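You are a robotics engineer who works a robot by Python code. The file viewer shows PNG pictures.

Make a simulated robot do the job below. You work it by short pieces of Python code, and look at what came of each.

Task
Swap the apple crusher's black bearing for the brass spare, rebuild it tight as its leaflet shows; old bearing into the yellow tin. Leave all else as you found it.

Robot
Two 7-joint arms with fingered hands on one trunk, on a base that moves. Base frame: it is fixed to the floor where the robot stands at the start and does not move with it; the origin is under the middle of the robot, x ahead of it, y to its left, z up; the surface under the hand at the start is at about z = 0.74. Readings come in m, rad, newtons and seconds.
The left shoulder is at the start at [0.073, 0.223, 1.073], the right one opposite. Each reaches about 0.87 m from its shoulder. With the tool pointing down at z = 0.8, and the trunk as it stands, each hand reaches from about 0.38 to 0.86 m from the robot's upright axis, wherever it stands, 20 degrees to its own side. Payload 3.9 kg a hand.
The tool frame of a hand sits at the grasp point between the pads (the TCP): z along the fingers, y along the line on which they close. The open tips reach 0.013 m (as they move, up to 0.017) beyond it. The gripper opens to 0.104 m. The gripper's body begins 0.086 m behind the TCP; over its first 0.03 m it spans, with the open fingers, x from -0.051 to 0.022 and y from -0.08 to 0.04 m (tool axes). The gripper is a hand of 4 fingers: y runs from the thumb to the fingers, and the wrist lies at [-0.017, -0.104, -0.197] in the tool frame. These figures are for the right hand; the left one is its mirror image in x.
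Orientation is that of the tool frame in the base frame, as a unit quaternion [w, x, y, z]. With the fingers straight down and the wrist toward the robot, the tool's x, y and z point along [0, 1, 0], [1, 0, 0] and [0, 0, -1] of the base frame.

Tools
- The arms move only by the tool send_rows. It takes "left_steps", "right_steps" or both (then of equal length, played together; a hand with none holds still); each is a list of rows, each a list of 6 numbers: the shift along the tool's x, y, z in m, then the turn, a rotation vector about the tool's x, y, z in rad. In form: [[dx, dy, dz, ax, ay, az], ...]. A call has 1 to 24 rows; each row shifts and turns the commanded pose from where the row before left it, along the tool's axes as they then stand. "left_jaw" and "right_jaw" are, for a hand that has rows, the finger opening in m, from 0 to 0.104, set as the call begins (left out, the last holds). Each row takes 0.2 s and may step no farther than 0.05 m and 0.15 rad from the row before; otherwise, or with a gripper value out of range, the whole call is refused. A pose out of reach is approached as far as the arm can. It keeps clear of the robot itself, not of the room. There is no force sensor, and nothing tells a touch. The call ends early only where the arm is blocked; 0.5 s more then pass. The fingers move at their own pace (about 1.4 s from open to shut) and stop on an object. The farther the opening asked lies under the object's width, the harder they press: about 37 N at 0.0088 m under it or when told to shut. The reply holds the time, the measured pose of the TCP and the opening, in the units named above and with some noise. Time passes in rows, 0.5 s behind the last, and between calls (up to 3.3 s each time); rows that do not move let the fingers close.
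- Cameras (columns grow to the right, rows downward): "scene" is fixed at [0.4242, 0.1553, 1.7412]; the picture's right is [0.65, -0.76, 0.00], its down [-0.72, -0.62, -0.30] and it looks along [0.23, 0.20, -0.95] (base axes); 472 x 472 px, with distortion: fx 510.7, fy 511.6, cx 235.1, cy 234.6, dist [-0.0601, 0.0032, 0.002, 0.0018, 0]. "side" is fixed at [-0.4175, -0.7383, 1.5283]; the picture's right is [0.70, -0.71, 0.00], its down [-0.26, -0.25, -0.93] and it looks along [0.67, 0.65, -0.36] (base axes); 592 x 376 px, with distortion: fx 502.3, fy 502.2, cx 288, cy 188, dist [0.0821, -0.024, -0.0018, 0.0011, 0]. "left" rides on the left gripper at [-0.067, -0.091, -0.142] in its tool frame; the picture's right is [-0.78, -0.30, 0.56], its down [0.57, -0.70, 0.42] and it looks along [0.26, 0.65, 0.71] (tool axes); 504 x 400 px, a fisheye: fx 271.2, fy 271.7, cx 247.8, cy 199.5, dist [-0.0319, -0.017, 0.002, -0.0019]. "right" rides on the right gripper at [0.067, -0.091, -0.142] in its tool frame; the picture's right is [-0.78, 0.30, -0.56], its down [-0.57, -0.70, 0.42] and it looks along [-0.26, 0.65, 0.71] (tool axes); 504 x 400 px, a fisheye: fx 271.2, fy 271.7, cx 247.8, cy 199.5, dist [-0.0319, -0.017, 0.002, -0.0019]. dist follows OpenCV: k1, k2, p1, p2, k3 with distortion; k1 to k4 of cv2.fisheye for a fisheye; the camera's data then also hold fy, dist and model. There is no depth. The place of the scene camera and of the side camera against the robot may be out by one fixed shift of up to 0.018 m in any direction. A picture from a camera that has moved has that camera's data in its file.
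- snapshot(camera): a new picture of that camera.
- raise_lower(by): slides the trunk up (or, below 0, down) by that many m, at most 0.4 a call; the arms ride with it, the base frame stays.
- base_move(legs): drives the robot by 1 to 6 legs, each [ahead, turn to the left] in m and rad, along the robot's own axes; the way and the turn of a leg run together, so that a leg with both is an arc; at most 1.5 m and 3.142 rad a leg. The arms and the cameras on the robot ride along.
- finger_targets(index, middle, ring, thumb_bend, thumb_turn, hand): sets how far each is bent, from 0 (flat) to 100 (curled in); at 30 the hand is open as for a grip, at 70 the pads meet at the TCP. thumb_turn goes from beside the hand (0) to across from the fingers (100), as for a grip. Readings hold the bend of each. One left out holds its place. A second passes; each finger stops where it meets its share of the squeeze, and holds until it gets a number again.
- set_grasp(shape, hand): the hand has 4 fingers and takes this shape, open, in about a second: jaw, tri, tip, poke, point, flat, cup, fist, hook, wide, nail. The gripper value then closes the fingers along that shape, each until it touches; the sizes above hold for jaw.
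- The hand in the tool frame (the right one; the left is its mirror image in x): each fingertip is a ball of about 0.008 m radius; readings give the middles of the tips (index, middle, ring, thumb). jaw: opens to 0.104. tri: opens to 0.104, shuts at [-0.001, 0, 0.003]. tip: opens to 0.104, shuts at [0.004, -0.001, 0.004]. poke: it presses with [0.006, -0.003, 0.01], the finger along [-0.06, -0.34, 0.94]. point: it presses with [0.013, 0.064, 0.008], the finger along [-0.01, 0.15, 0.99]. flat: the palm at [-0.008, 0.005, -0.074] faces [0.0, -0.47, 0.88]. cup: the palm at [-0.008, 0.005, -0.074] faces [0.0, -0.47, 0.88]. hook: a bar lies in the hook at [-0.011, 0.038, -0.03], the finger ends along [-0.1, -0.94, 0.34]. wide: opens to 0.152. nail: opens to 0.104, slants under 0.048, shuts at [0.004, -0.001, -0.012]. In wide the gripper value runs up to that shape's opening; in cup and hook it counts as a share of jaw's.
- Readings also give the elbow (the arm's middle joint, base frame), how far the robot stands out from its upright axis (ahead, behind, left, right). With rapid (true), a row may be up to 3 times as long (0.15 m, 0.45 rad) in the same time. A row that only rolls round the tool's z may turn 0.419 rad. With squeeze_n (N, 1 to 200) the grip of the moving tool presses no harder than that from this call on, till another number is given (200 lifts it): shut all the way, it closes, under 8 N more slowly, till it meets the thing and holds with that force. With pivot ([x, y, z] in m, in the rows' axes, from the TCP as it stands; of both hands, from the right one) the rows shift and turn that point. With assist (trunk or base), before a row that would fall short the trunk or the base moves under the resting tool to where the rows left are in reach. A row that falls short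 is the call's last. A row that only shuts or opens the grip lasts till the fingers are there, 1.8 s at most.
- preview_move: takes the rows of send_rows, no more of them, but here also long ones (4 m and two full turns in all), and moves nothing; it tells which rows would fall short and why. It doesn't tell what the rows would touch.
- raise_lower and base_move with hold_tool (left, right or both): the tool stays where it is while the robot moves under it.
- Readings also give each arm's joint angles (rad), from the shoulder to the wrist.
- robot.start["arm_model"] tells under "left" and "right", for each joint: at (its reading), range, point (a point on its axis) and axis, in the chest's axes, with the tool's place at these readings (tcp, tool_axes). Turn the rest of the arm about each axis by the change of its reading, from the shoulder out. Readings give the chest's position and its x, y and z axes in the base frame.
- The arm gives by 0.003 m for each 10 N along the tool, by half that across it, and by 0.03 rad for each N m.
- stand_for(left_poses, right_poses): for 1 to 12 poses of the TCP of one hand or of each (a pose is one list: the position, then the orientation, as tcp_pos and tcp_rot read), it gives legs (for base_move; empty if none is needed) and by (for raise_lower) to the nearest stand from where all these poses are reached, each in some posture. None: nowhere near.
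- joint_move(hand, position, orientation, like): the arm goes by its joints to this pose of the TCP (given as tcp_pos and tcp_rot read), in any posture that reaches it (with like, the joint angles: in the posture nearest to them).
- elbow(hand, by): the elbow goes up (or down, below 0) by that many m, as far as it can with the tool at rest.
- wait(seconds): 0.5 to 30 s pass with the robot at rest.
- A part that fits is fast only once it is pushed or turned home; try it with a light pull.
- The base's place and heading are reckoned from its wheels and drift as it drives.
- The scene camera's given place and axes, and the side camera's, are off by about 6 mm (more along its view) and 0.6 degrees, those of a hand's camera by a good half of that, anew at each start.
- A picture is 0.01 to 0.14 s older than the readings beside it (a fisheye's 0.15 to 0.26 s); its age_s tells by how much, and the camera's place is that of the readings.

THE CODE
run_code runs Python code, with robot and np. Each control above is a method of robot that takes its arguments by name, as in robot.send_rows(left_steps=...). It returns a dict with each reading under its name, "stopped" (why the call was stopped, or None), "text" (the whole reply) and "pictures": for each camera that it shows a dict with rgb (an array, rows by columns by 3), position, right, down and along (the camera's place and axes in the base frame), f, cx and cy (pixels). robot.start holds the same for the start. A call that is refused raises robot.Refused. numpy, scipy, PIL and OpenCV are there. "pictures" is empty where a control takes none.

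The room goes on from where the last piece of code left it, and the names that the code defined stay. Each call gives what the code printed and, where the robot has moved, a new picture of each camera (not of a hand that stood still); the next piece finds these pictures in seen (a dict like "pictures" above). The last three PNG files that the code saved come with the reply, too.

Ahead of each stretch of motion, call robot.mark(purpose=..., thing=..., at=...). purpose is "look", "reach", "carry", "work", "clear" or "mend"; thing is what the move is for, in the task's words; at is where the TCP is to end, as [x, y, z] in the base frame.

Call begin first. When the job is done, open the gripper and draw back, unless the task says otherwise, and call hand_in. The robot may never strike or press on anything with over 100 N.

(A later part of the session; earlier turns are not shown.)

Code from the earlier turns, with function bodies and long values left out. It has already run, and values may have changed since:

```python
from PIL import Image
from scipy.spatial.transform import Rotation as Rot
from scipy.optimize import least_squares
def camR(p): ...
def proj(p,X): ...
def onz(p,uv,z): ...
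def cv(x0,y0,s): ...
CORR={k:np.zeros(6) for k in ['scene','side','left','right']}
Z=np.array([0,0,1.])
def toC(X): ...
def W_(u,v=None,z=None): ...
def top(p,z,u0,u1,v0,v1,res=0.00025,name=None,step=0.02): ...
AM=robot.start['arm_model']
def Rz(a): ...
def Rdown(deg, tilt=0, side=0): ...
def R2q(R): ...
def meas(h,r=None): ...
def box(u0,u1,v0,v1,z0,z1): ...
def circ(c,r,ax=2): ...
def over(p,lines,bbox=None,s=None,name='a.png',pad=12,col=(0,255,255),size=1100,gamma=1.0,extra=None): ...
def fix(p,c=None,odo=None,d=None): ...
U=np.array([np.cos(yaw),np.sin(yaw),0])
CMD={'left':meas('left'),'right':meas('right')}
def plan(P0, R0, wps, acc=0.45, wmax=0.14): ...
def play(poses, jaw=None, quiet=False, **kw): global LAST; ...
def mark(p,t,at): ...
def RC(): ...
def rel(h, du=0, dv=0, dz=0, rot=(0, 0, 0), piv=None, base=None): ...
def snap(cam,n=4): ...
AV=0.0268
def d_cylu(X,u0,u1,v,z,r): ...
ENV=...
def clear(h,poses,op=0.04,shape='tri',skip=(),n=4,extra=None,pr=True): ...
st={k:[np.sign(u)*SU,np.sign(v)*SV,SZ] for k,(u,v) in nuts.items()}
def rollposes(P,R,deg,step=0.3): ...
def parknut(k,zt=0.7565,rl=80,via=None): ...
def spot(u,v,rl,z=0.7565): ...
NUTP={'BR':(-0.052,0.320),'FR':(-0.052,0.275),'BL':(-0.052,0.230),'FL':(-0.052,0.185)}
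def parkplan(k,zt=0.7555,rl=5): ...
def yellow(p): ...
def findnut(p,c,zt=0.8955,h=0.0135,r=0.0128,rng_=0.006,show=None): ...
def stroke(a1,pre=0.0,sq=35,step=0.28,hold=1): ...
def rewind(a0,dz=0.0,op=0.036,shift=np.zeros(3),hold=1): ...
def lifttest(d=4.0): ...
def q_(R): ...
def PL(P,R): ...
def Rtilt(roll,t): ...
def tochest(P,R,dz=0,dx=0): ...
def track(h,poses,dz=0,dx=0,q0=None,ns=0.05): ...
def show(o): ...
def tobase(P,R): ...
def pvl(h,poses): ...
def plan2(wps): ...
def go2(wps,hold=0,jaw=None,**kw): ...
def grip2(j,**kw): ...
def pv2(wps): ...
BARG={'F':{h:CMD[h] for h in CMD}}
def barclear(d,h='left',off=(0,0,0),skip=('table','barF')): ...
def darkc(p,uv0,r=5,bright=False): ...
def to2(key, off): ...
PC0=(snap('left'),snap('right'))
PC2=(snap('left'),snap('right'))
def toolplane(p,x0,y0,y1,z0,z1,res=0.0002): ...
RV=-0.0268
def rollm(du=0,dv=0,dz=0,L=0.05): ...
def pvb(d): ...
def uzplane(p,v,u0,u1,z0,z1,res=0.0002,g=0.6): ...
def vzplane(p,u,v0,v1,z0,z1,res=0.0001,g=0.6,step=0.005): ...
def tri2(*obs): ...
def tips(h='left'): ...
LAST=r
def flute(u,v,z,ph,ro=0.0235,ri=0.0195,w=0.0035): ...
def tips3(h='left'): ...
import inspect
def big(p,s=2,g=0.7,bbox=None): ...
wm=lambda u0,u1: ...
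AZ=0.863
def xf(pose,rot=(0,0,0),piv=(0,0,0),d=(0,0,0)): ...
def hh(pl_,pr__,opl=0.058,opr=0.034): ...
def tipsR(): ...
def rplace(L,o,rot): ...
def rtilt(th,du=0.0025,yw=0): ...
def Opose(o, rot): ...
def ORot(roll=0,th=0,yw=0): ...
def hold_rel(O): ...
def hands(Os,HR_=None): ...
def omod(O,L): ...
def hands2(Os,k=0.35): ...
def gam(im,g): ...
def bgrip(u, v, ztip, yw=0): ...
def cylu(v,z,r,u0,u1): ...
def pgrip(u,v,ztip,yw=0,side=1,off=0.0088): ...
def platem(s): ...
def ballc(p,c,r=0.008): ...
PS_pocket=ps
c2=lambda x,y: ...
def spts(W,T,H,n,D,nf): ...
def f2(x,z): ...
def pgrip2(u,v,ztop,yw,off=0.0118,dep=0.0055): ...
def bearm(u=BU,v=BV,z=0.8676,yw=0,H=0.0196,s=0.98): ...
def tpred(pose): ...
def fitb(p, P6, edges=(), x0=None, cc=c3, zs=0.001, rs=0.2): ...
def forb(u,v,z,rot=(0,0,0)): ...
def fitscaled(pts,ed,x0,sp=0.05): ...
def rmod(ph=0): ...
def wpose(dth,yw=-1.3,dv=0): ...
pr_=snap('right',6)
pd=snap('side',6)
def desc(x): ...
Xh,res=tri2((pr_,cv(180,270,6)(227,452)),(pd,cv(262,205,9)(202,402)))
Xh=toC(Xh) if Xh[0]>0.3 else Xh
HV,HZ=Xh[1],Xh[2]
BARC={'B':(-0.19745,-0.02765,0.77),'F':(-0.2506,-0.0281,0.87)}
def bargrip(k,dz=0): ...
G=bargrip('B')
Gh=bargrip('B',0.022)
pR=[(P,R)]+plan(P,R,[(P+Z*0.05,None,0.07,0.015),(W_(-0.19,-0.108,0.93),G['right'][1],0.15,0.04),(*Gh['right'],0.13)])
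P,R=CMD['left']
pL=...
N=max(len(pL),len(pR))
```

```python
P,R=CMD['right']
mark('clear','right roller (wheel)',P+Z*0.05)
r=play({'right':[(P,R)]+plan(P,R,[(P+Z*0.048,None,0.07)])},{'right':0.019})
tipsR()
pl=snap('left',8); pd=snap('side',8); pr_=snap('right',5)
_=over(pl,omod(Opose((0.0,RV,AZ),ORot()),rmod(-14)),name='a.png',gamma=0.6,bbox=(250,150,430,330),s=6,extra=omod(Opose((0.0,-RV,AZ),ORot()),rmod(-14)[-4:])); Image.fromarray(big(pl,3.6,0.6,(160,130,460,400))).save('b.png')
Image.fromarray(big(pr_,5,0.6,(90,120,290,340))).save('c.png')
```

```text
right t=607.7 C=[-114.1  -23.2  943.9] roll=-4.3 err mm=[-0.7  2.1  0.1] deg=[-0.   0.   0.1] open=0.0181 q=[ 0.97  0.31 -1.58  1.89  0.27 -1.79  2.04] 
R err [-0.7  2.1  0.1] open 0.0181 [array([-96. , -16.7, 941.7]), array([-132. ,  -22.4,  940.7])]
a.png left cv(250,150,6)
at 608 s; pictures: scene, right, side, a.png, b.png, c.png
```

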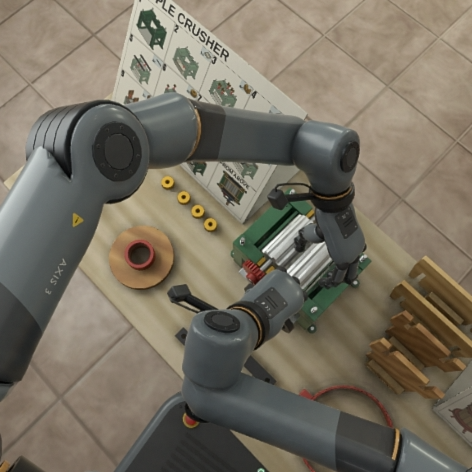

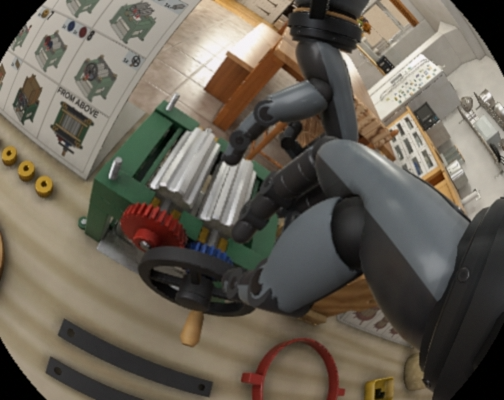

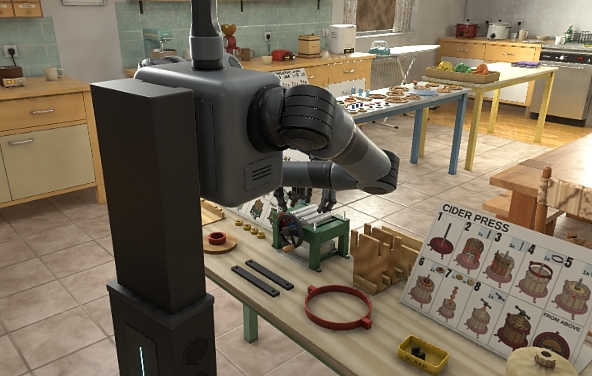

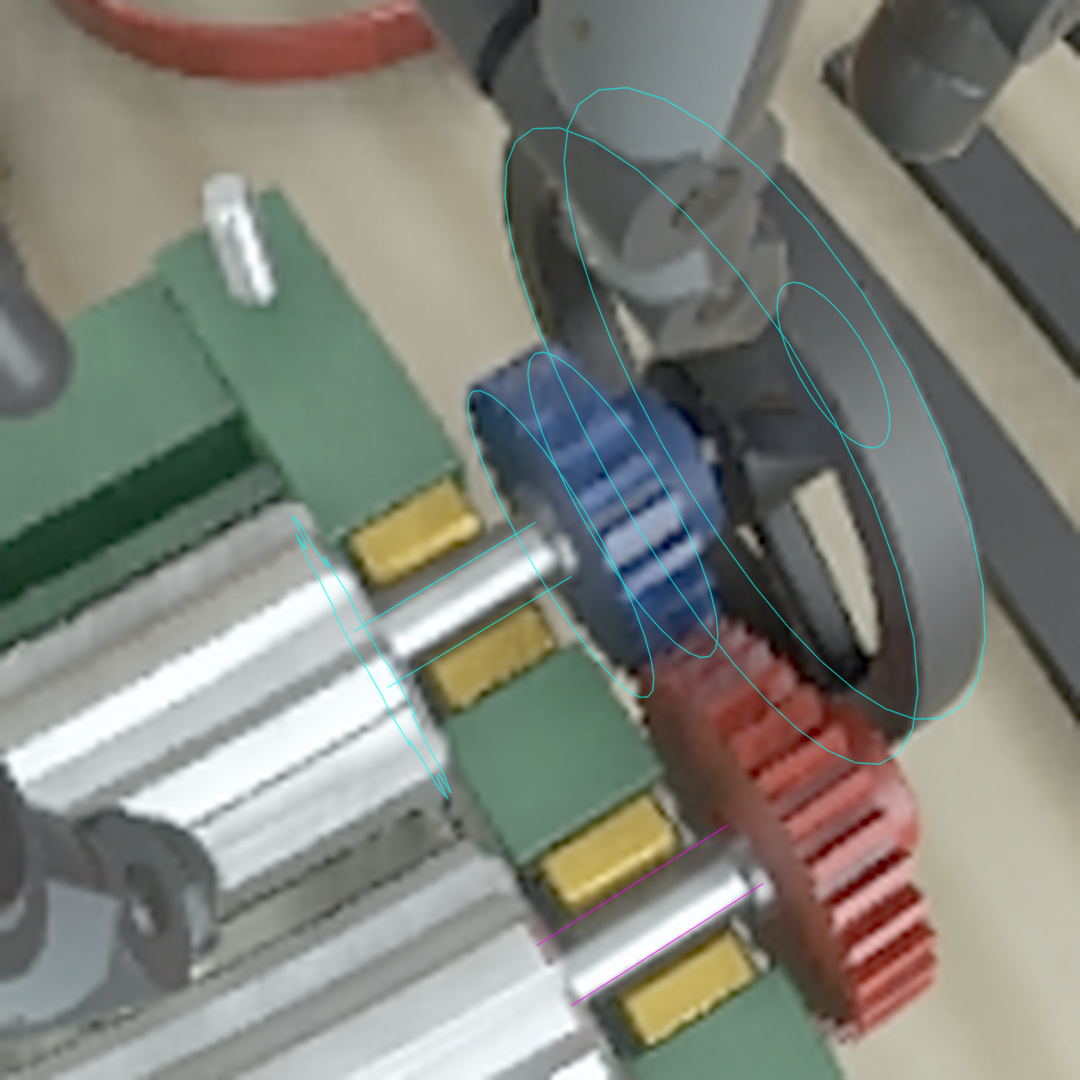

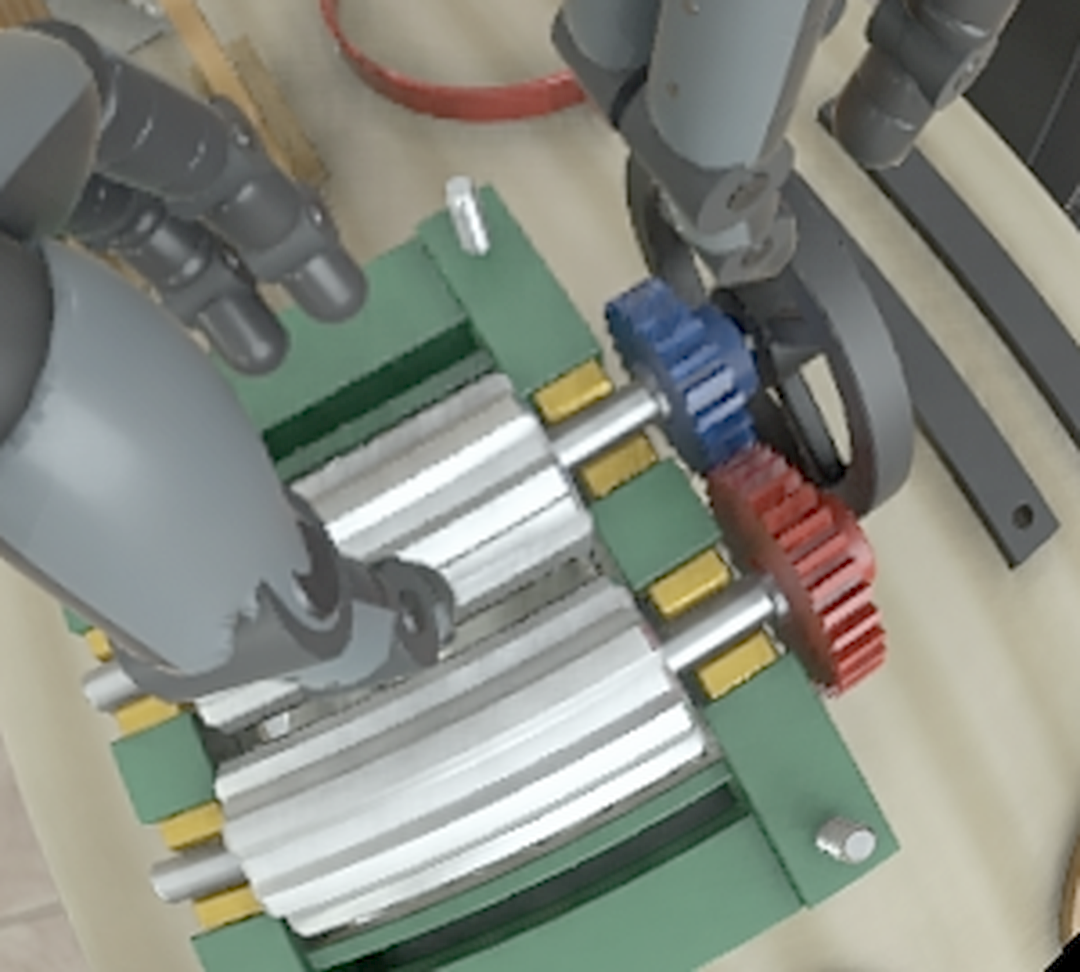

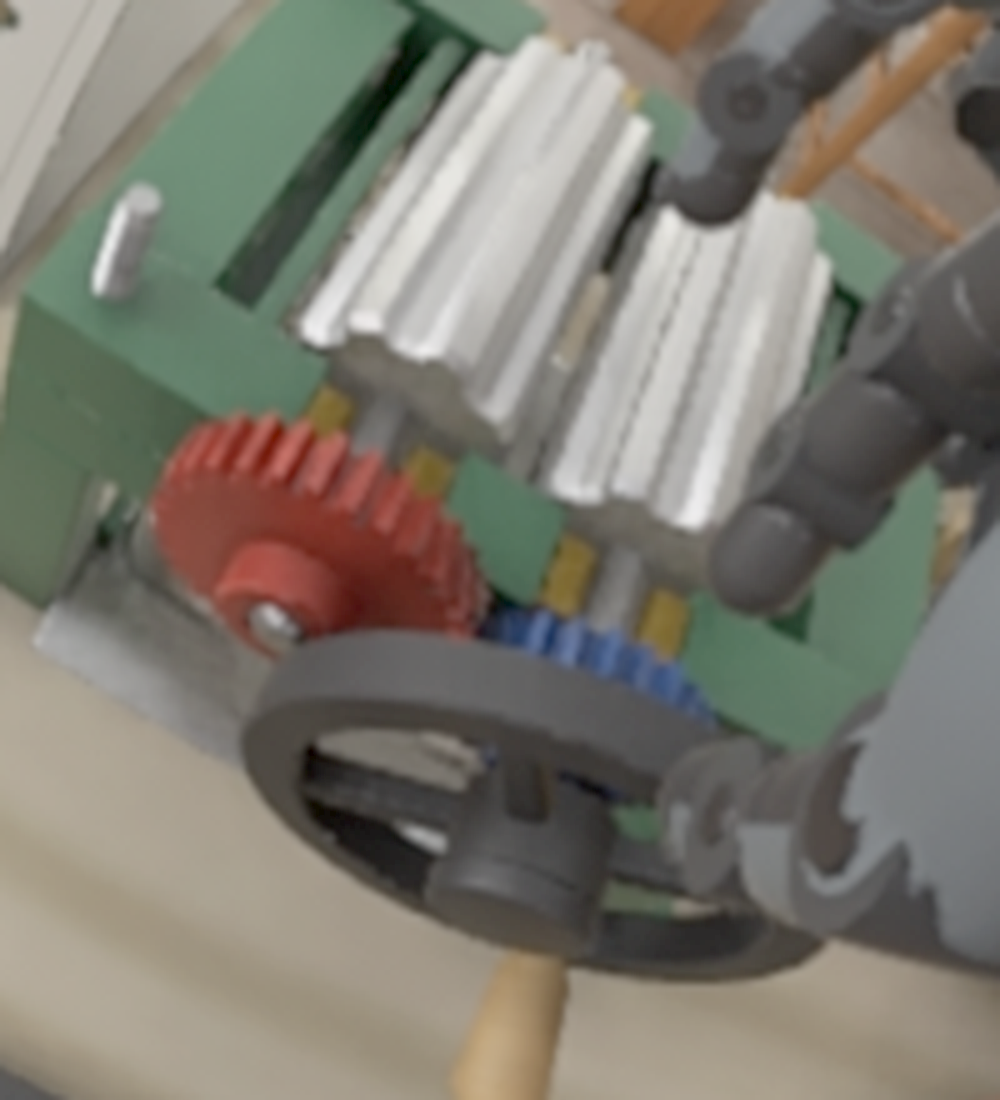

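```python
P,R=CMD['right']
pR=plan(P,R,[(W_(-0.185,-0.105,0.935),G['right'][1],0.11,0.04),(*Gh['right'],0.085)])
P,R=CMD['left']
pL=plan(P,R,[(W_(-0.02,0.035,0.975),Rdown(-70),0.12,0.03),(W_(-0.19,0.075,0.95),Rdown(-10),0.15,0.05),(*Gh['left'],0.13)])
N=max(len(pL),len(pR)); print(len(pL),len(pR))
clear('left',pL,0.04); clear('right',pR,0.037)
print(min(hh(pL[min(i,len(pL)-1)],pR[min(i,len(pR)-1)],0.04,0.037)[0] for i in range(N)))
mark('reach','back bar',G['left'][0])
r=play({'left':pL+pL[-1:],'right':pR},{'left':0.037,'right':0.037})
pl=snap('left',5); pr_=snap('right',5)
def barm(u,v,z,yw=0,t=0.011):
    Q=Rz(np.radians(yw)); L=box(-0.0115,0.0115,-0.0985,0.0985,-t,0) if False else []
    c=np.array([[-0.0115,-0.0985,0],[0.0115,-0.0985,0],[0.0115,0.0985,0],[-0.0115,0.0985,0],[-0.0115,-0.0985,0]])
    def dens(l): return np.concatenate([np.linspace(l[i],l[i+1],12) for i in range(len(l)-1)])
    L=[dens(c),dens(c-[0,0,t])]+circ([0,0.0857,0],0.005)+circ([0,-0.0857,0],0.005)
    return [l@Q.T+[u,v,z] for l in L]
Mb_=barm(BARC['B'][0],BARC['B'][1],0.755,BARC['B'][2])
_=over(pl,Mb_,name='a.png',gamma=0.6,pad=25); _=over(pr_,Mb_,name='b.png',gamma=0.6,pad=25)
```

```text
18 15
clear: table 18mm(row 17, z4) | rollR 28mm(row 0, z4) | wheel 30mm(row 15, z-50) | rollL 36mm(row 0, z3)
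clear: table 14mm(row 14, z4) | wheel 15mm(row 1, z4) | hoop 31mm(row 14, z-35) | blue 45mm(row 0, z4)
12.0
left t=611.7 C=[-197.2   41.5  775.6] roll=0.4 err mm=[ 1.9 -0.9 -0.9] deg=[ 0.   0.3 -0.4] open=0.0383 q=[ 0.83  1.12 -2.1   1.95 -0.49 -0.84  2.26] 
right t=611.7 C=[-194.8 -108.1  773.9] roll=0.8 err mm=[ 1.1  0.5 -0.6] deg=[-0.4 -0.1  0. ] open=0.0361 q=[ 0.65  0.57 -1.9   1.82 -0.27 -1.27  2.38] 
a.png left cv(207,103,4)
b.png right cv(12,129,4)
at 612 s; pictures: scene, right, left, side, a.png, b.png
```

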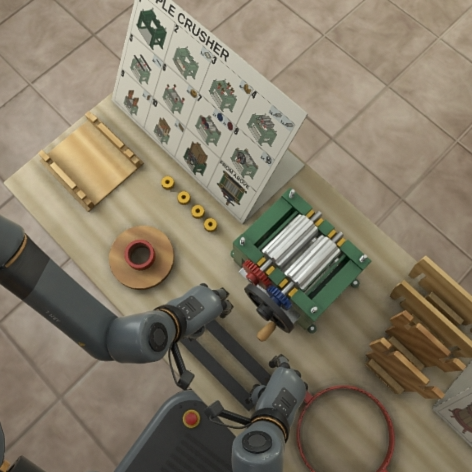

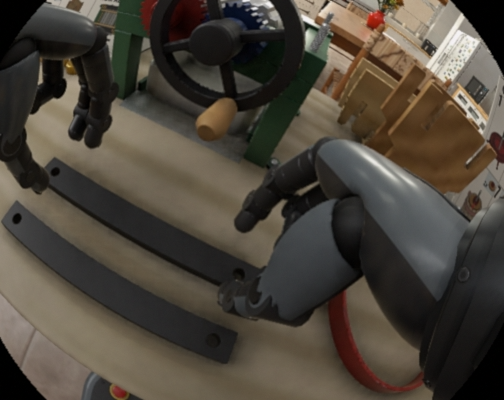

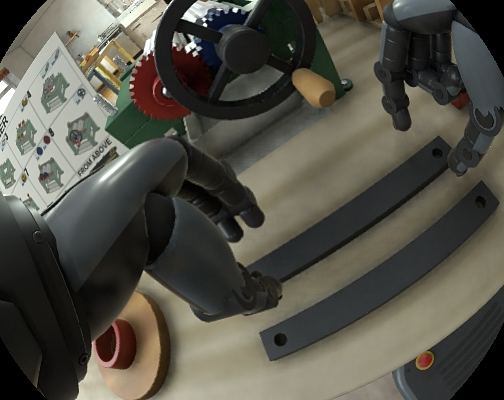

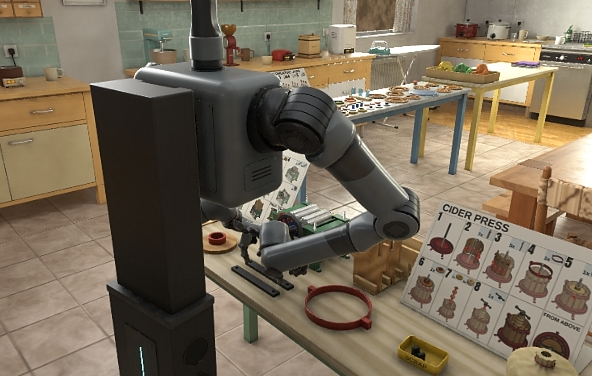

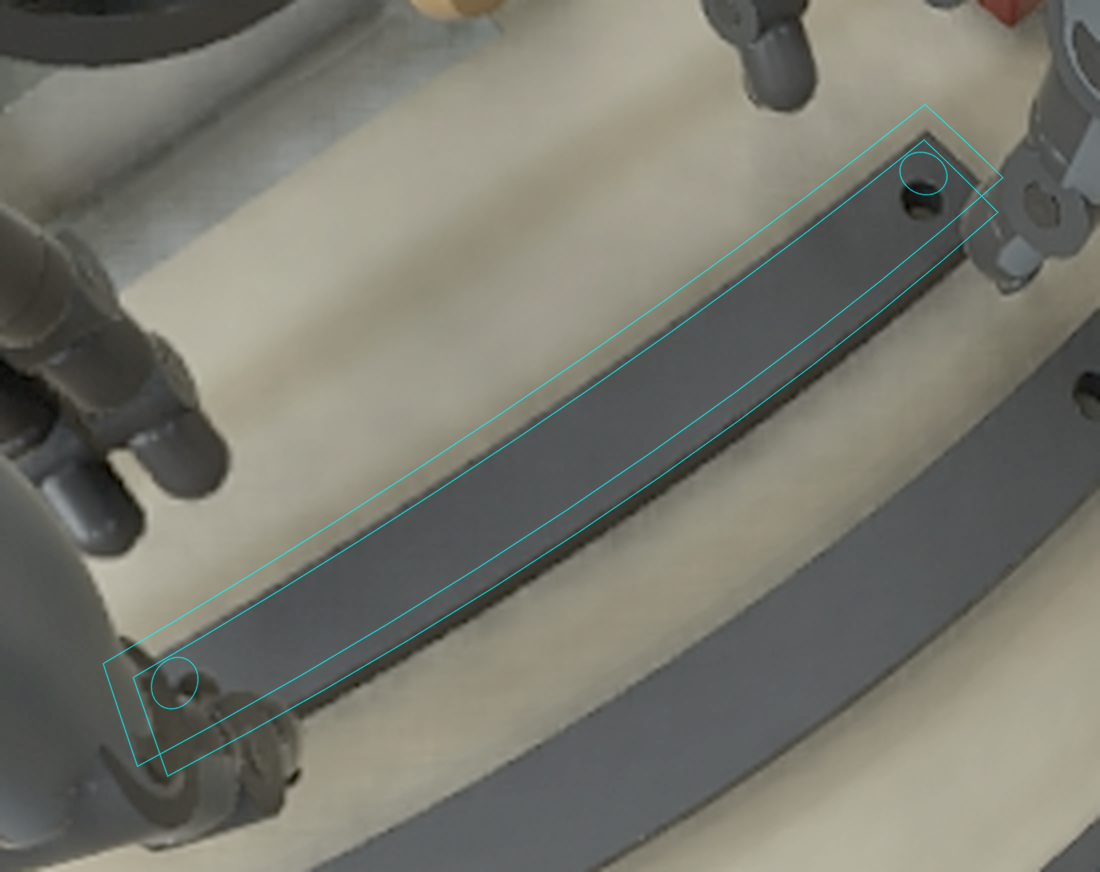

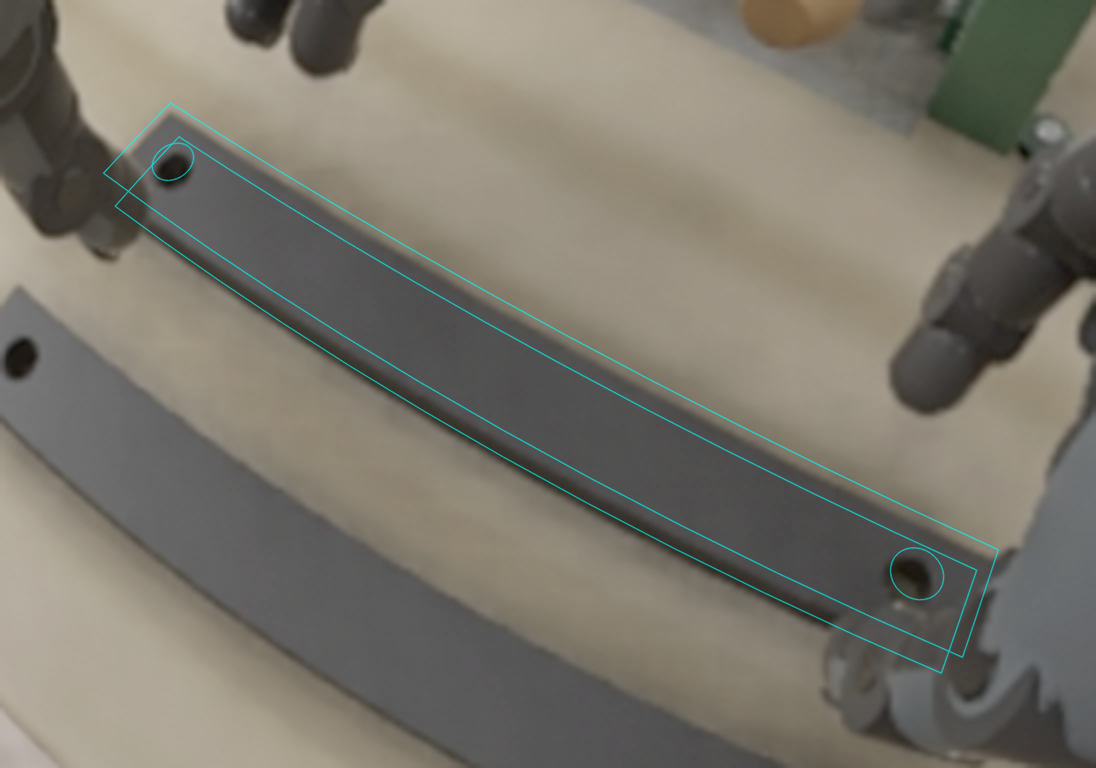

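```python
pl=snap('left',6); pr_=snap('right',6)
HL={'BL':(-0.1986,0.058),'BR':(-0.1963,-0.1133),'FL':(-0.2519,0.0576),'FR':(-0.2493,-0.1138)}
def holeC(k,z):
    # scene ray through the hole, cut at height z
    q=fix(PS_pocket); X=W_(*HL[k],0.755); d=X-q['position']; return toC(q['position']+d*(z-q['position'][2])/d[2])
oL={'BR':(437,153),'FR':(480,202),'FL':(280,340)}; oR={'BL':(55,171),'BR':(239,273),'FL':(17,218),'FR':(212,341)}
oL={k:darkc(pl,v,r) for (k,v),r in zip(oL.items(),(5,6,7))}; oR={k:darkc(pr_,v,r) for (k,v),r in zip(oR.items(),(5,6,5,8))}
print(oL,oR)
for nm,p,ob in (('left',pl,oL),('right',pr_,oR)):
    q=fix(p)
    def f(x):
        qq=dict(fix(p,d=np.r_[0,0,0,x[3:]])); 
        return np.r_[np.concatenate([proj(qq,W_(holeC(k,0.753)+x[:3]))[0]-uv for k,uv in ob.items()])/0.5,x[3:]/0.003]
    s=least_squares(f,np.zeros(6),x_scale=0.01); sd=np.sqrt(np.diag(np.linalg.inv(s.jac.T@s.jac)))
    print(nm,'bars seen shifted by',(s.x[:3]*1000).round(1),np.degrees(s.x[3:]).round(2),(sd[:3]*1000).round(1),(s.fun*0.5).round(1))
    print('  raw vs mixed cam pos',((p['raw'][0]-p['position'])*1000).round(1), np.degrees(Rot.from_matrix(p['raw'][1]@camR(p).T).as_rotvec()).round(2))
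print(LAST['text'])
```

```text
{'BR': array([436.8244, 152.3891]), 'FR': array([480.0398, 200.5995]), 'FL': array([279.9613, 339.1691])} {'BL': array([ 54.8665, 171.3625]), 'BR': array([238.6154, 272.6813]), 'FL': array([ 16.5786, 218.1231]), 'FR': array([214.8976, 338.4544])}
left bars seen shifted by [ 0.1 -0.5 -6.5] [-0.11 -0.05 -0.13] [0.6 0.7 0.5] [ 0.1 -0.4  0.1  0.5 -0.1 -0.3 -0.3 -0.1 -0.4]
  raw vs mixed cam pos [ 0.2  1.1 -0.7] [0.06 0.08 0.01]
right bars seen shifted by [ 0.6 -0.2 -1.5] [ 0.07 -0.17 -0.2 ] [0.6 0.6 0.6] [ 0.3  0.   0.7 -0.2  0.2 -0.2 -0.9  0.4  0.2 -0.5 -0.6]
  raw vs mixed cam pos [ 0.4 -0.   1.3] [ 0.05  0.08 -0.04]
time_s: 611.7
left_tcp_pos: [0.4769, 0.2763, 0.7756]
left_tcp_rot: [0.019, 0.733, 0.68, -0.024]
left_opening: 0.0383
left_shape: tri
left_bend: [56.0, 55.0, 95.0, 54.0, 100.0]
left_fingertips: [[-0.0085, 0.0258, 0.0036], [0.0113, 0.0267, 0.0042], [0.0296, -0.0067, -0.0538], [0.0003, -0.0281, 0.0017]]
left_joint angles: [0.826, 1.117, -2.096, 1.953, -0.487, -0.838, 2.26]
left_elbow: [0.337, 0.5484, 1.2216]
right_tcp_pos: [0.467, 0.127, 0.7739]
right_tcp_rot: [-0.086, 0.725, 0.677, 0.093]
right_opening: 0.0361
right_shape: tip
right_bend: [56.0, 93.0, 95.0, 56.0, 100.0]
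right_fingertips: [[0.0084, 0.0252, 0.0039], [-0.0108, -0.0033, -0.0457], [-0.0301, -0.0069, -0.054], [0.0012, -0.0269, 0.0027]]
right_joint angles: [0.648, 0.567, -1.899, 1.82, -0.269, -1.269, 2.379]
right_elbow: [0.4136, -0.2394, 1.1074]
left joints allow a turn about the tool's z of: [0.524, -1.047]
right joints allow a turn about the tool's z of: [1.92, -1.571]
trunk travel left (down, up): [-0.765, 0.175]
robot x, y, heading: [0.1419, 0.0747, 0.083]
stands out: [0.42, 0.243, 0.533, 0.411]
chest position: [0.1383, 0.0745, 1.3117]
chest axes: [[0.9967, 0.081, -0.0001], [-0.081, 0.9967, -0.0002], [0.0001, 0.0002, 1.0]]
at 612 s; pictures: none, as the robot has not moved
```

```python
def tipsC(h,idx): 
    P,R=meas(h); return [toC(P+R@np.array(LAST[h+'_fingertips'][i])) for i in idx]
TLc=tipsC('left',(0,1,3)); TRc=tipsC('right',(0,3))
a=over(pr_,sum([ballc(pr_,t,0.0065) for t in TLc],[]),bbox=(5,95,125,215),s=6,name=None,gamma=0.6)
b=over(pl,sum([ballc(pl,t,0.0065) for t in TRc],[]),bbox=(370,85,490,205),s=6,name=None,gamma=0.6)
Image.fromarray(np.hstack([a,b])).save('a.png')
a=over(pl,sum([ballc(pl,t,0.0065) for t in TLc],[]),bbox=(190,190,310,320),s=6,name=None,gamma=0.6)
b=over(pr_,sum([ballc(pr_,t,0.0065) for t in TRc],[]),bbox=(190,190,310,320),s=6,name=None,gamma=0.6)
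Image.fromarray(np.hstack([a,b])).save('b.png')
```

```text
at 612 s; pictures: a.png, b.png
```

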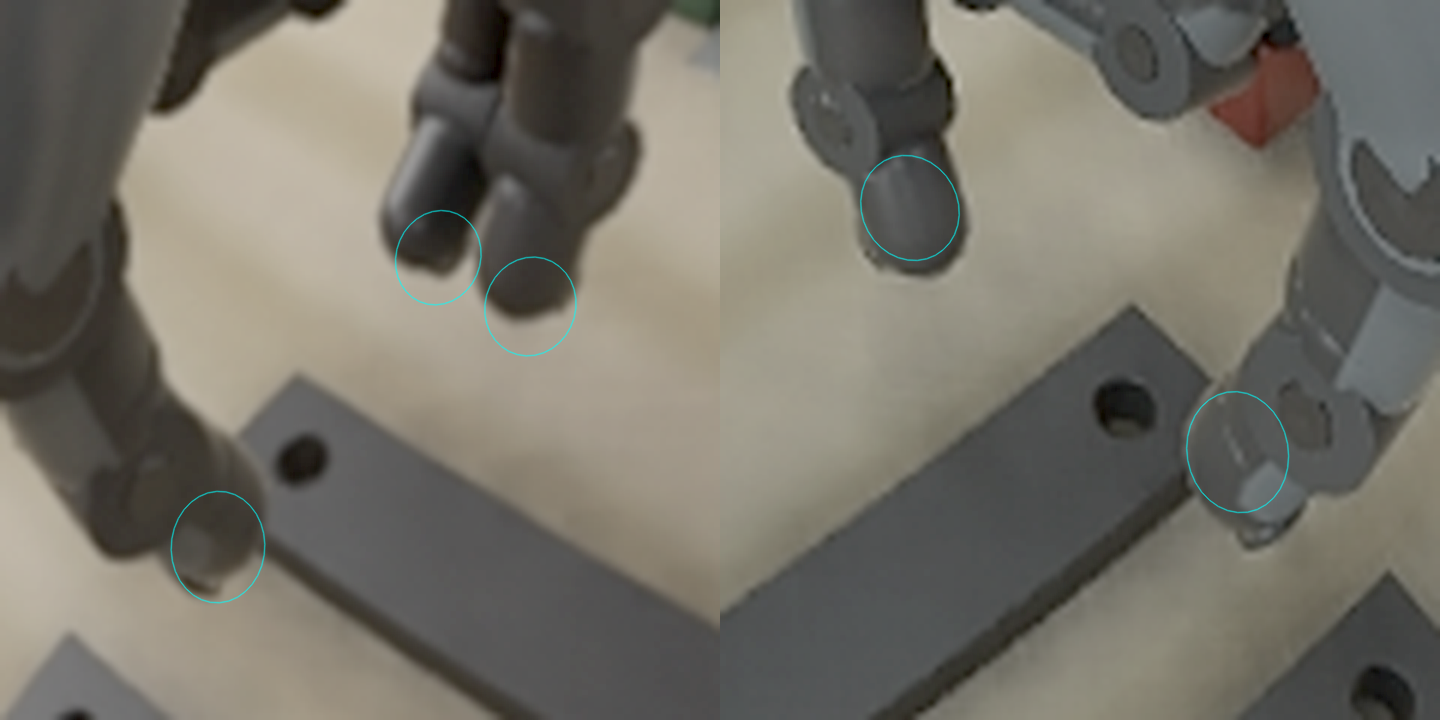

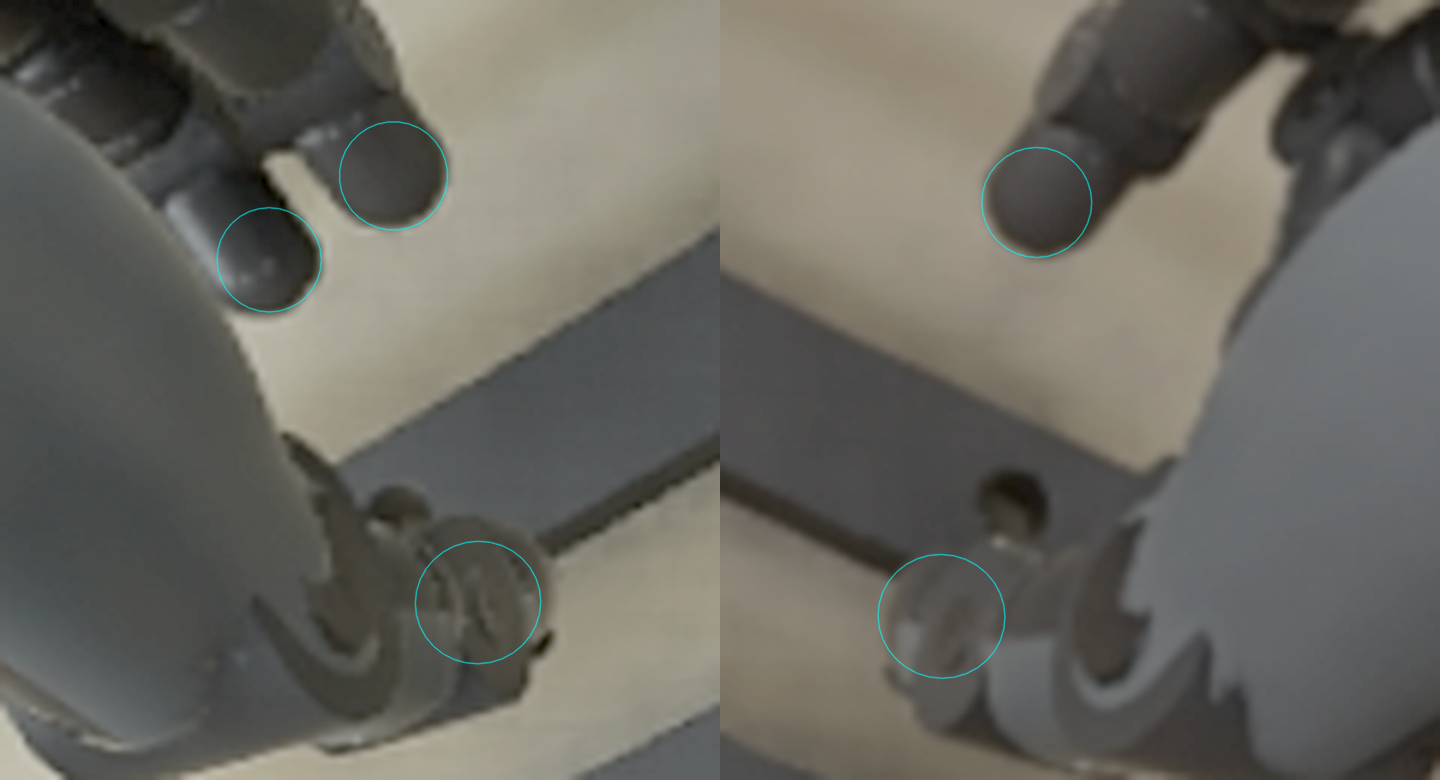

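```python
ZO={'left':-0.0072,'right':-0.003}
G2={h:(G[h][0]+Z*ZO[h]+U*(-0.0008 if h=='left' else 0),G[h][1]) for h in G}
d={h:plan(*CMD[h],[(G2[h][0]+Z*0.006,None,0.05,0.003),(*G2[h],0.02)]) for h in G2}
r=play({h:p+p[-1:] for h,p in d.items()})
print(tipsC('left',(0,1,3)),tipsC('right',(0,3)))
pl=snap('left',4); pr_=snap('right',4)
Image.fromarray(np.hstack([big(pr_,6,0.6,(5,95,125,215)),big(pl,6,0.6,(370,85,490,205))])).save('a.png')
```

```text
left t=613.1 C=[-199.1   40.7  752.3] roll=0.5 err mm=[ 0.8 -1.6  5. ] deg=[ 0.2 -0.  -0.3] open=0.0365 q=[ 0.78  1.06 -2.09  1.86 -0.52 -0.82  2.3 ] 
right t=613.1 C=[-195.2 -107.6  752.3] roll=0.9 err mm=[0.8 1.1 2.8] deg=[-0.   0.2  0.1] open=0.0377 q=[ 0.64  0.53 -1.92  1.73 -0.28 -1.22  2.41] 
[array([-0.1743,  0.0316,  0.7485]), array([-0.1724,  0.0523,  0.7491]), array([-0.2258,  0.04  ,  0.7502])] [array([-0.1701, -0.0981,  0.7506]), array([-0.2221, -0.1061,  0.7501])]
at 613 s; pictures: scene, right, left, side, a.png
```

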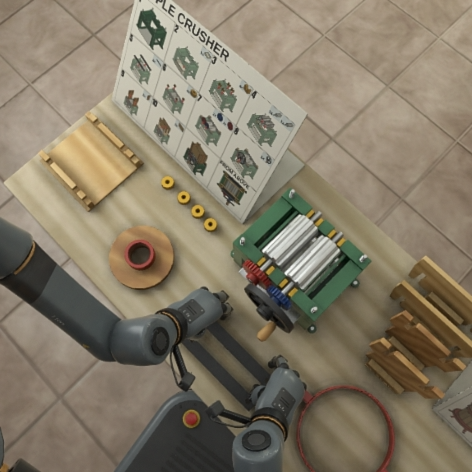

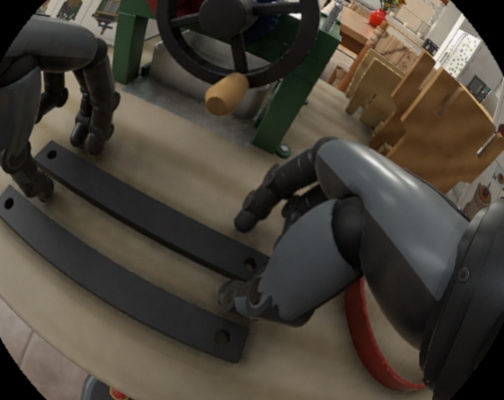

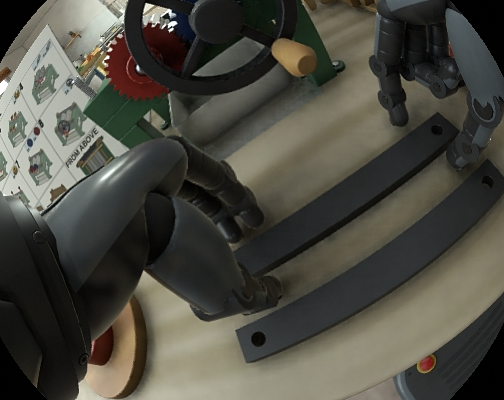

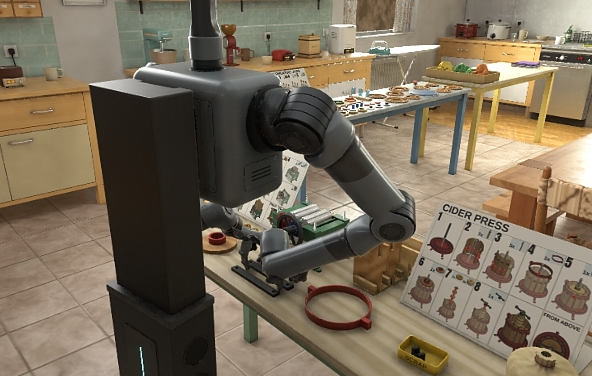

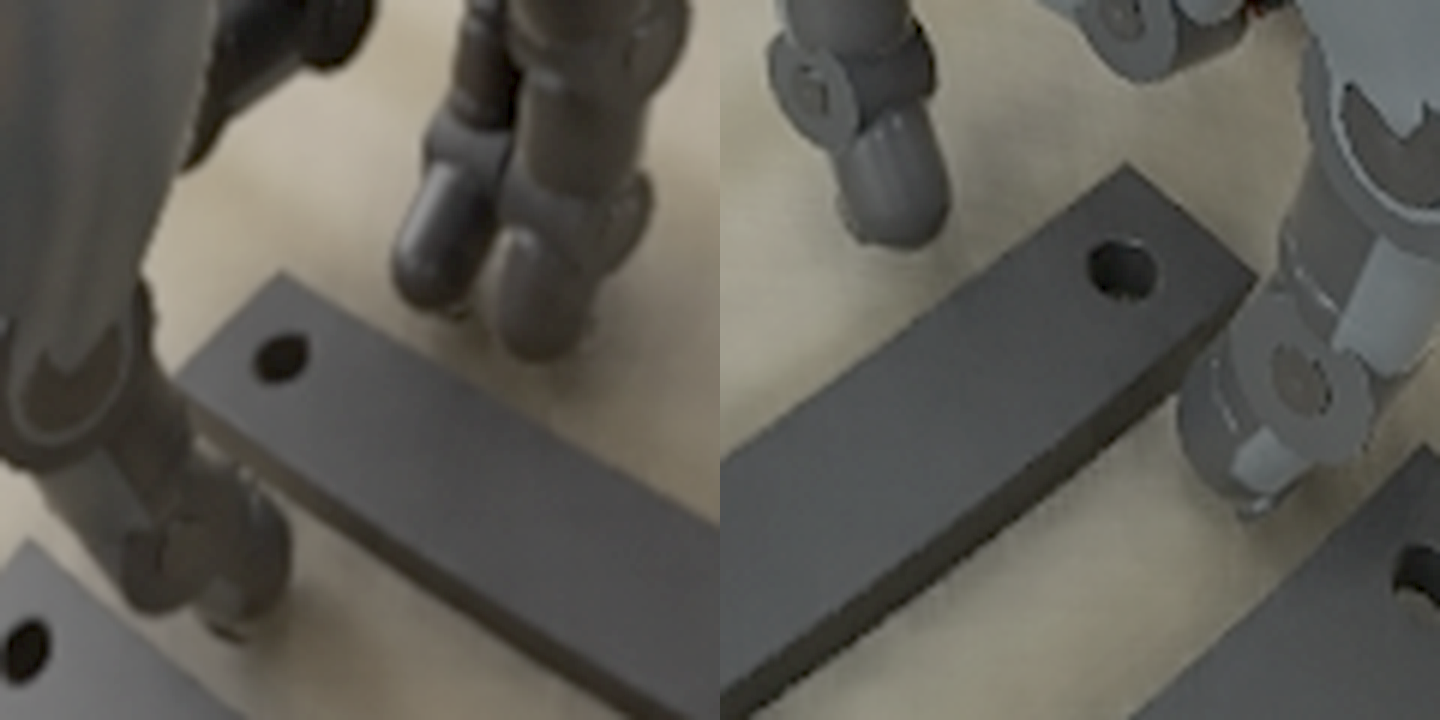

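```python
oL={'BR':(437,130),'FR':(487,181),'FL':(258,339)}; oR={'BL':(52,155),'BR':(250,263),'FL':(9,203),'FR':(222,337)}
oL={k:darkc(pl,v,r) for (k,v),r in zip(oL.items(),(6,7,8))}; oR={k:darkc(pr_,v,r) for (k,v),r in zip(oR.items(),(5,7,5,9))}
print(oL,oR)
for nm,p,ob in (('left',pl,oL),('right',pr_,oR)):
    def f(x):
        qq=dict(fix(p,d=np.r_[0,0,0,x[3:]])); 
        return np.r_[np.concatenate([proj(qq,W_(holeC(k,0.753)+x[:3]))[0]-uv for k,uv in ob.items()])/0.5,x[3:]/0.003]
    s=least_squares(f,np.zeros(6),x_scale=0.01)
    print(nm,'bars seen shifted by',(s.x[:3]*1000).round(1),np.degrees(s.x[3:]).round(2),(s.fun*0.5).round(1))
print(CORR)
```

```text
{'BR': array([436.4053, 129.5738]), 'FR': array([487.5115, 180.5174]), 'FL': array([257.9358, 338.6002])} {'BL': array([ 51.4925, 154.3732]), 'BR': array([250.3424, 262.2084]), 'FL': array([  8.8217, 202.999 ]), 'FR': array([225.6836, 334.2163])}
left bars seen shifted by [-1.2 -0.2 -1.6] [-0.11 -0.01 -0.  ] [-0.  -0.8 -0.1  0.7  0.1 -0.1 -0.3 -0.  -0. ]
right bars seen shifted by [ 0.8 -1.2 -1.6] [ 0.06 -0.3  -0.24] [ 0.4 -0.   1.  -0.7  0.4 -0.  -1.2  0.9  0.2 -0.9 -0.7]
{'scene': array([ 0.0002,  0.0087, -0.0122,  0.0052,  0.0071, -0.0032]), 'side': array([ 0.0018, -0.0004, -0.0026,  0.0003, -0.0029, -0.    ]), 'left': array([-0.0034, -0.0004,  0.0005,  0.0023,  0.0008, -0.0004]), 'right': array([ 0.0004, -0.0006,  0.0036, -0.0077,  0.0022, -0.0012])}
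at 613 s; pictures: none, as the robot has not moved
```

```python
r=play({'left':[rel('left',dz=1.5)],'right':[rel('right',dz=0.5)]},{'left':0.0,'right':0.0},squeeze_n=25)
print(tipsC('left',(0,1,3)),tipsC('right',(0,3)))
PBg=(snap('left',4),snap('right',4))
mark('carry','back bar',BARG['B']['left'][0])
r=go2([((0,0,0.03),0.05)],hold=1)
pl=snap('left',4); pr_=snap('right',4)
print('holes on table',darkc(PBg[0],(437,130),6),darkc(PBg[1],(52,155),5),darkc(PBg[1],(250,263),7))
Image.fromarray(np.hstack([big(pl,1.5,0.6),big(pr_,1.5,0.6)])).save('a.png')
Image.fromarray(np.hstack([big(PC0,1.5,0.6),big(PC2,1.5,0.6)])).save('b.png') if isinstance(PC0,dict) else print(type(PC0),len(PC0))
```

```text
left t=613.8 C=[-199.6   41.8  751.4] roll=0.4 err mm=[ 0.2 -0.6  2.6] deg=[-0.1 -0.1 -0.4] open=0.0256 q=[ 0.78  1.06 -2.09  1.86 -0.52 -0.82  2.31] 
right t=613.8 C=[-196.2 -108.4  753. ] roll=1.0 err mm=[-0.2  0.3  3. ] deg=[-0.1  0.5  0.2] open=0.0242 q=[ 0.64  0.54 -1.92  1.74 -0.28 -1.22  2.41] 
[array([-0.1815,  0.0339,  0.7492]), array([-0.1817,  0.0531,  0.7486]), array([-0.2159,  0.0411,  0.7505])] [array([-0.1774, -0.0988,  0.7505]), array([-0.2212, -0.1091,  0.75  ])]
left t=615.9 C=[-197.2   42.3  779.2] roll=0.4 err mm=[ 2.7 -0.1  0.4] deg=[ 0.1  0.  -0.4] open=0.0109 q=[ 0.83  1.12 -2.11  1.96 -0.49 -0.85  2.27] 
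right t=615.9 C=[-194.5 -109.   779.9] roll=0.9 err mm=[ 1.5 -0.4 -0.1] deg=[-0.1 -0.1  0.1] open=0.0000 q=[ 0.66  0.57 -1.9   1.84 -0.26 -1.28  2.38] 
holes on table [432.9526 127.348 ] [ 52.7607 154.2135] [250.6456 260.7892]
<class 'tuple'> 2
at 616 s; pictures: scene, right, left, side, a.png
```

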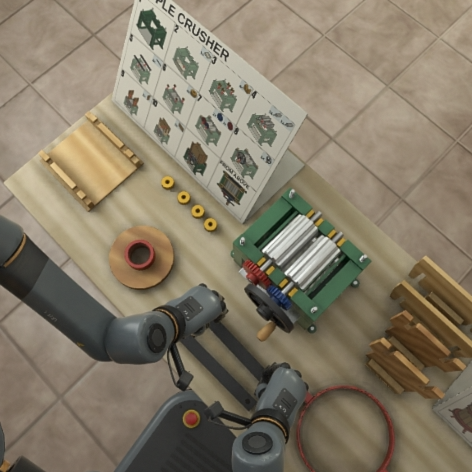

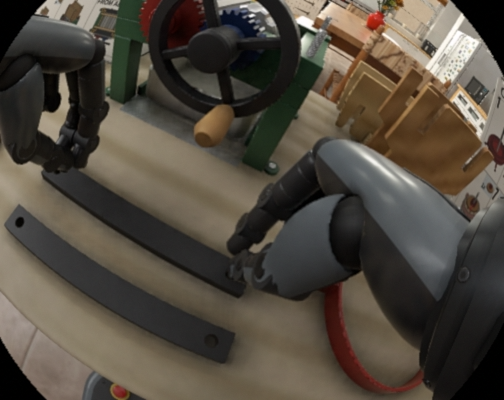

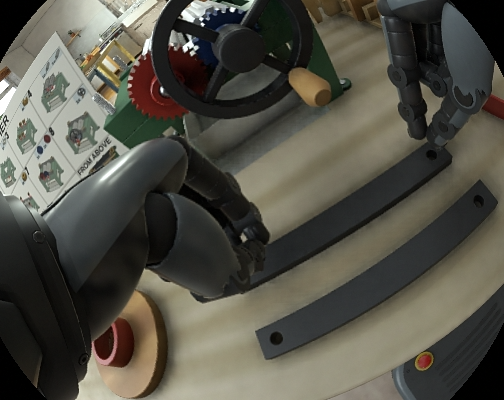

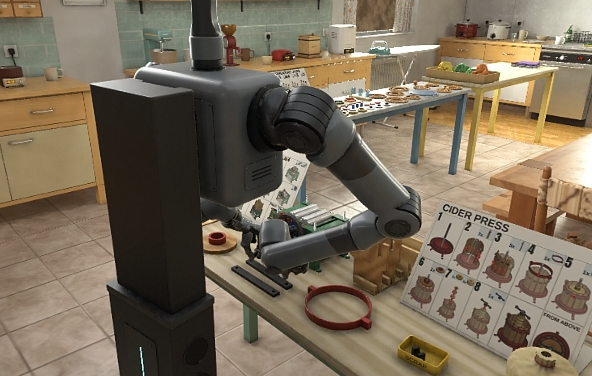

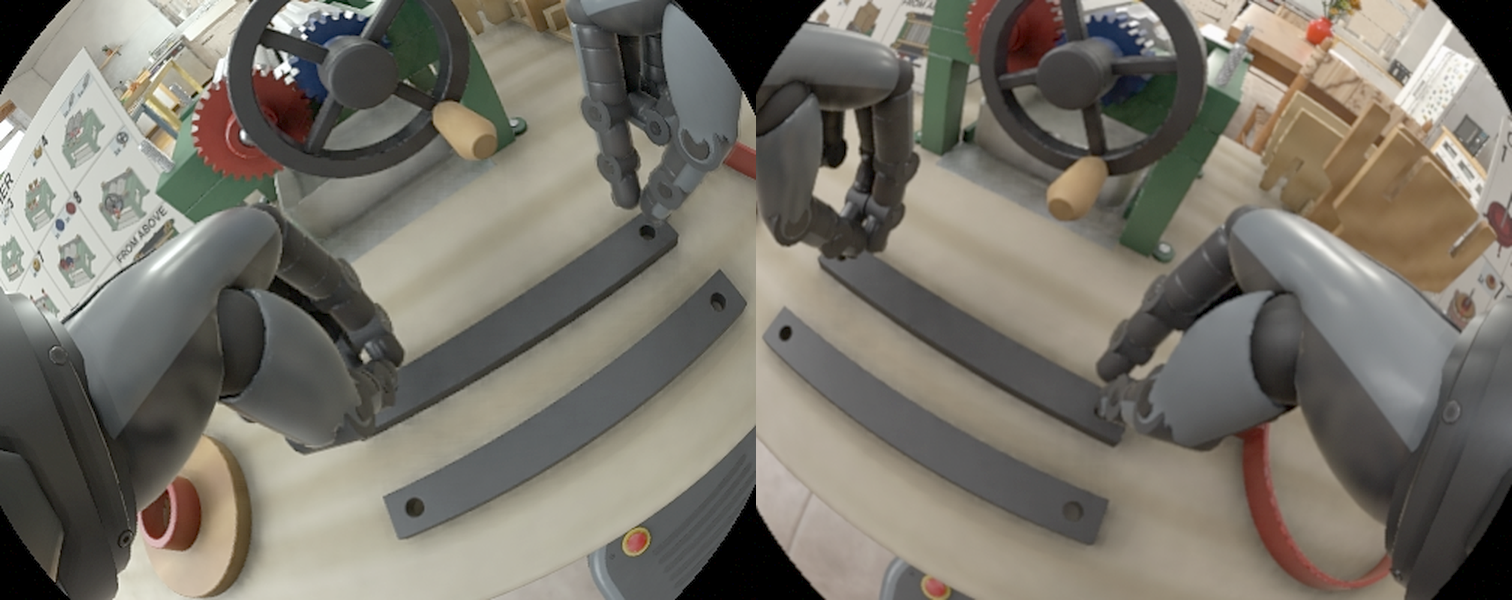

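```python
pl=snap('left',6); pr_=snap('right',6)
for nm,p,ob in (('left',pl,{'BR':((431,155),5),'FR':((478,201),6),'FL':((276,338),7)}),('right',pr_,{'FL':((19,222),5),'FR':((211,341),8)})):
    for k,(uv,r_) in ob.items():
        c=darkc(p,uv,r_); q=fix(p); X=toC(onz(q,c,0.7515)); print(nm,k,c.round(1),((X-holeC(k,0.753))*1000).round(1))
Mb_=barm(BARC['B'][0],BARC['B'][1],0.7515,BARC['B'][2])+barm(BARC['F'][0],BARC['F'][1],0.7515,BARC['F'][2])
_=over(pl,Mb_,name='a.png',gamma=0.6,pad=15); _=over(pr_,Mb_,name='b.png',gamma=0.6,pad=15)
```

```text
left BR [431.2 154.4] [ 0.6  6.1 -1.5]
left FR [478.2 200. ] [ 1.2  1.3 -1.5]
left FL [275.9 338. ] [ 1.   1.4 -1.5]
right FL [ 19.2 221.8] [ 0.3 -0.3 -1.5]
right FR [212.4 338.3] [ 2.1 -0.7 -1.5]
a.png left cv(222,119,3)
b.png right cv(0,146,4)
at 616 s; pictures: a.png, b.png
```

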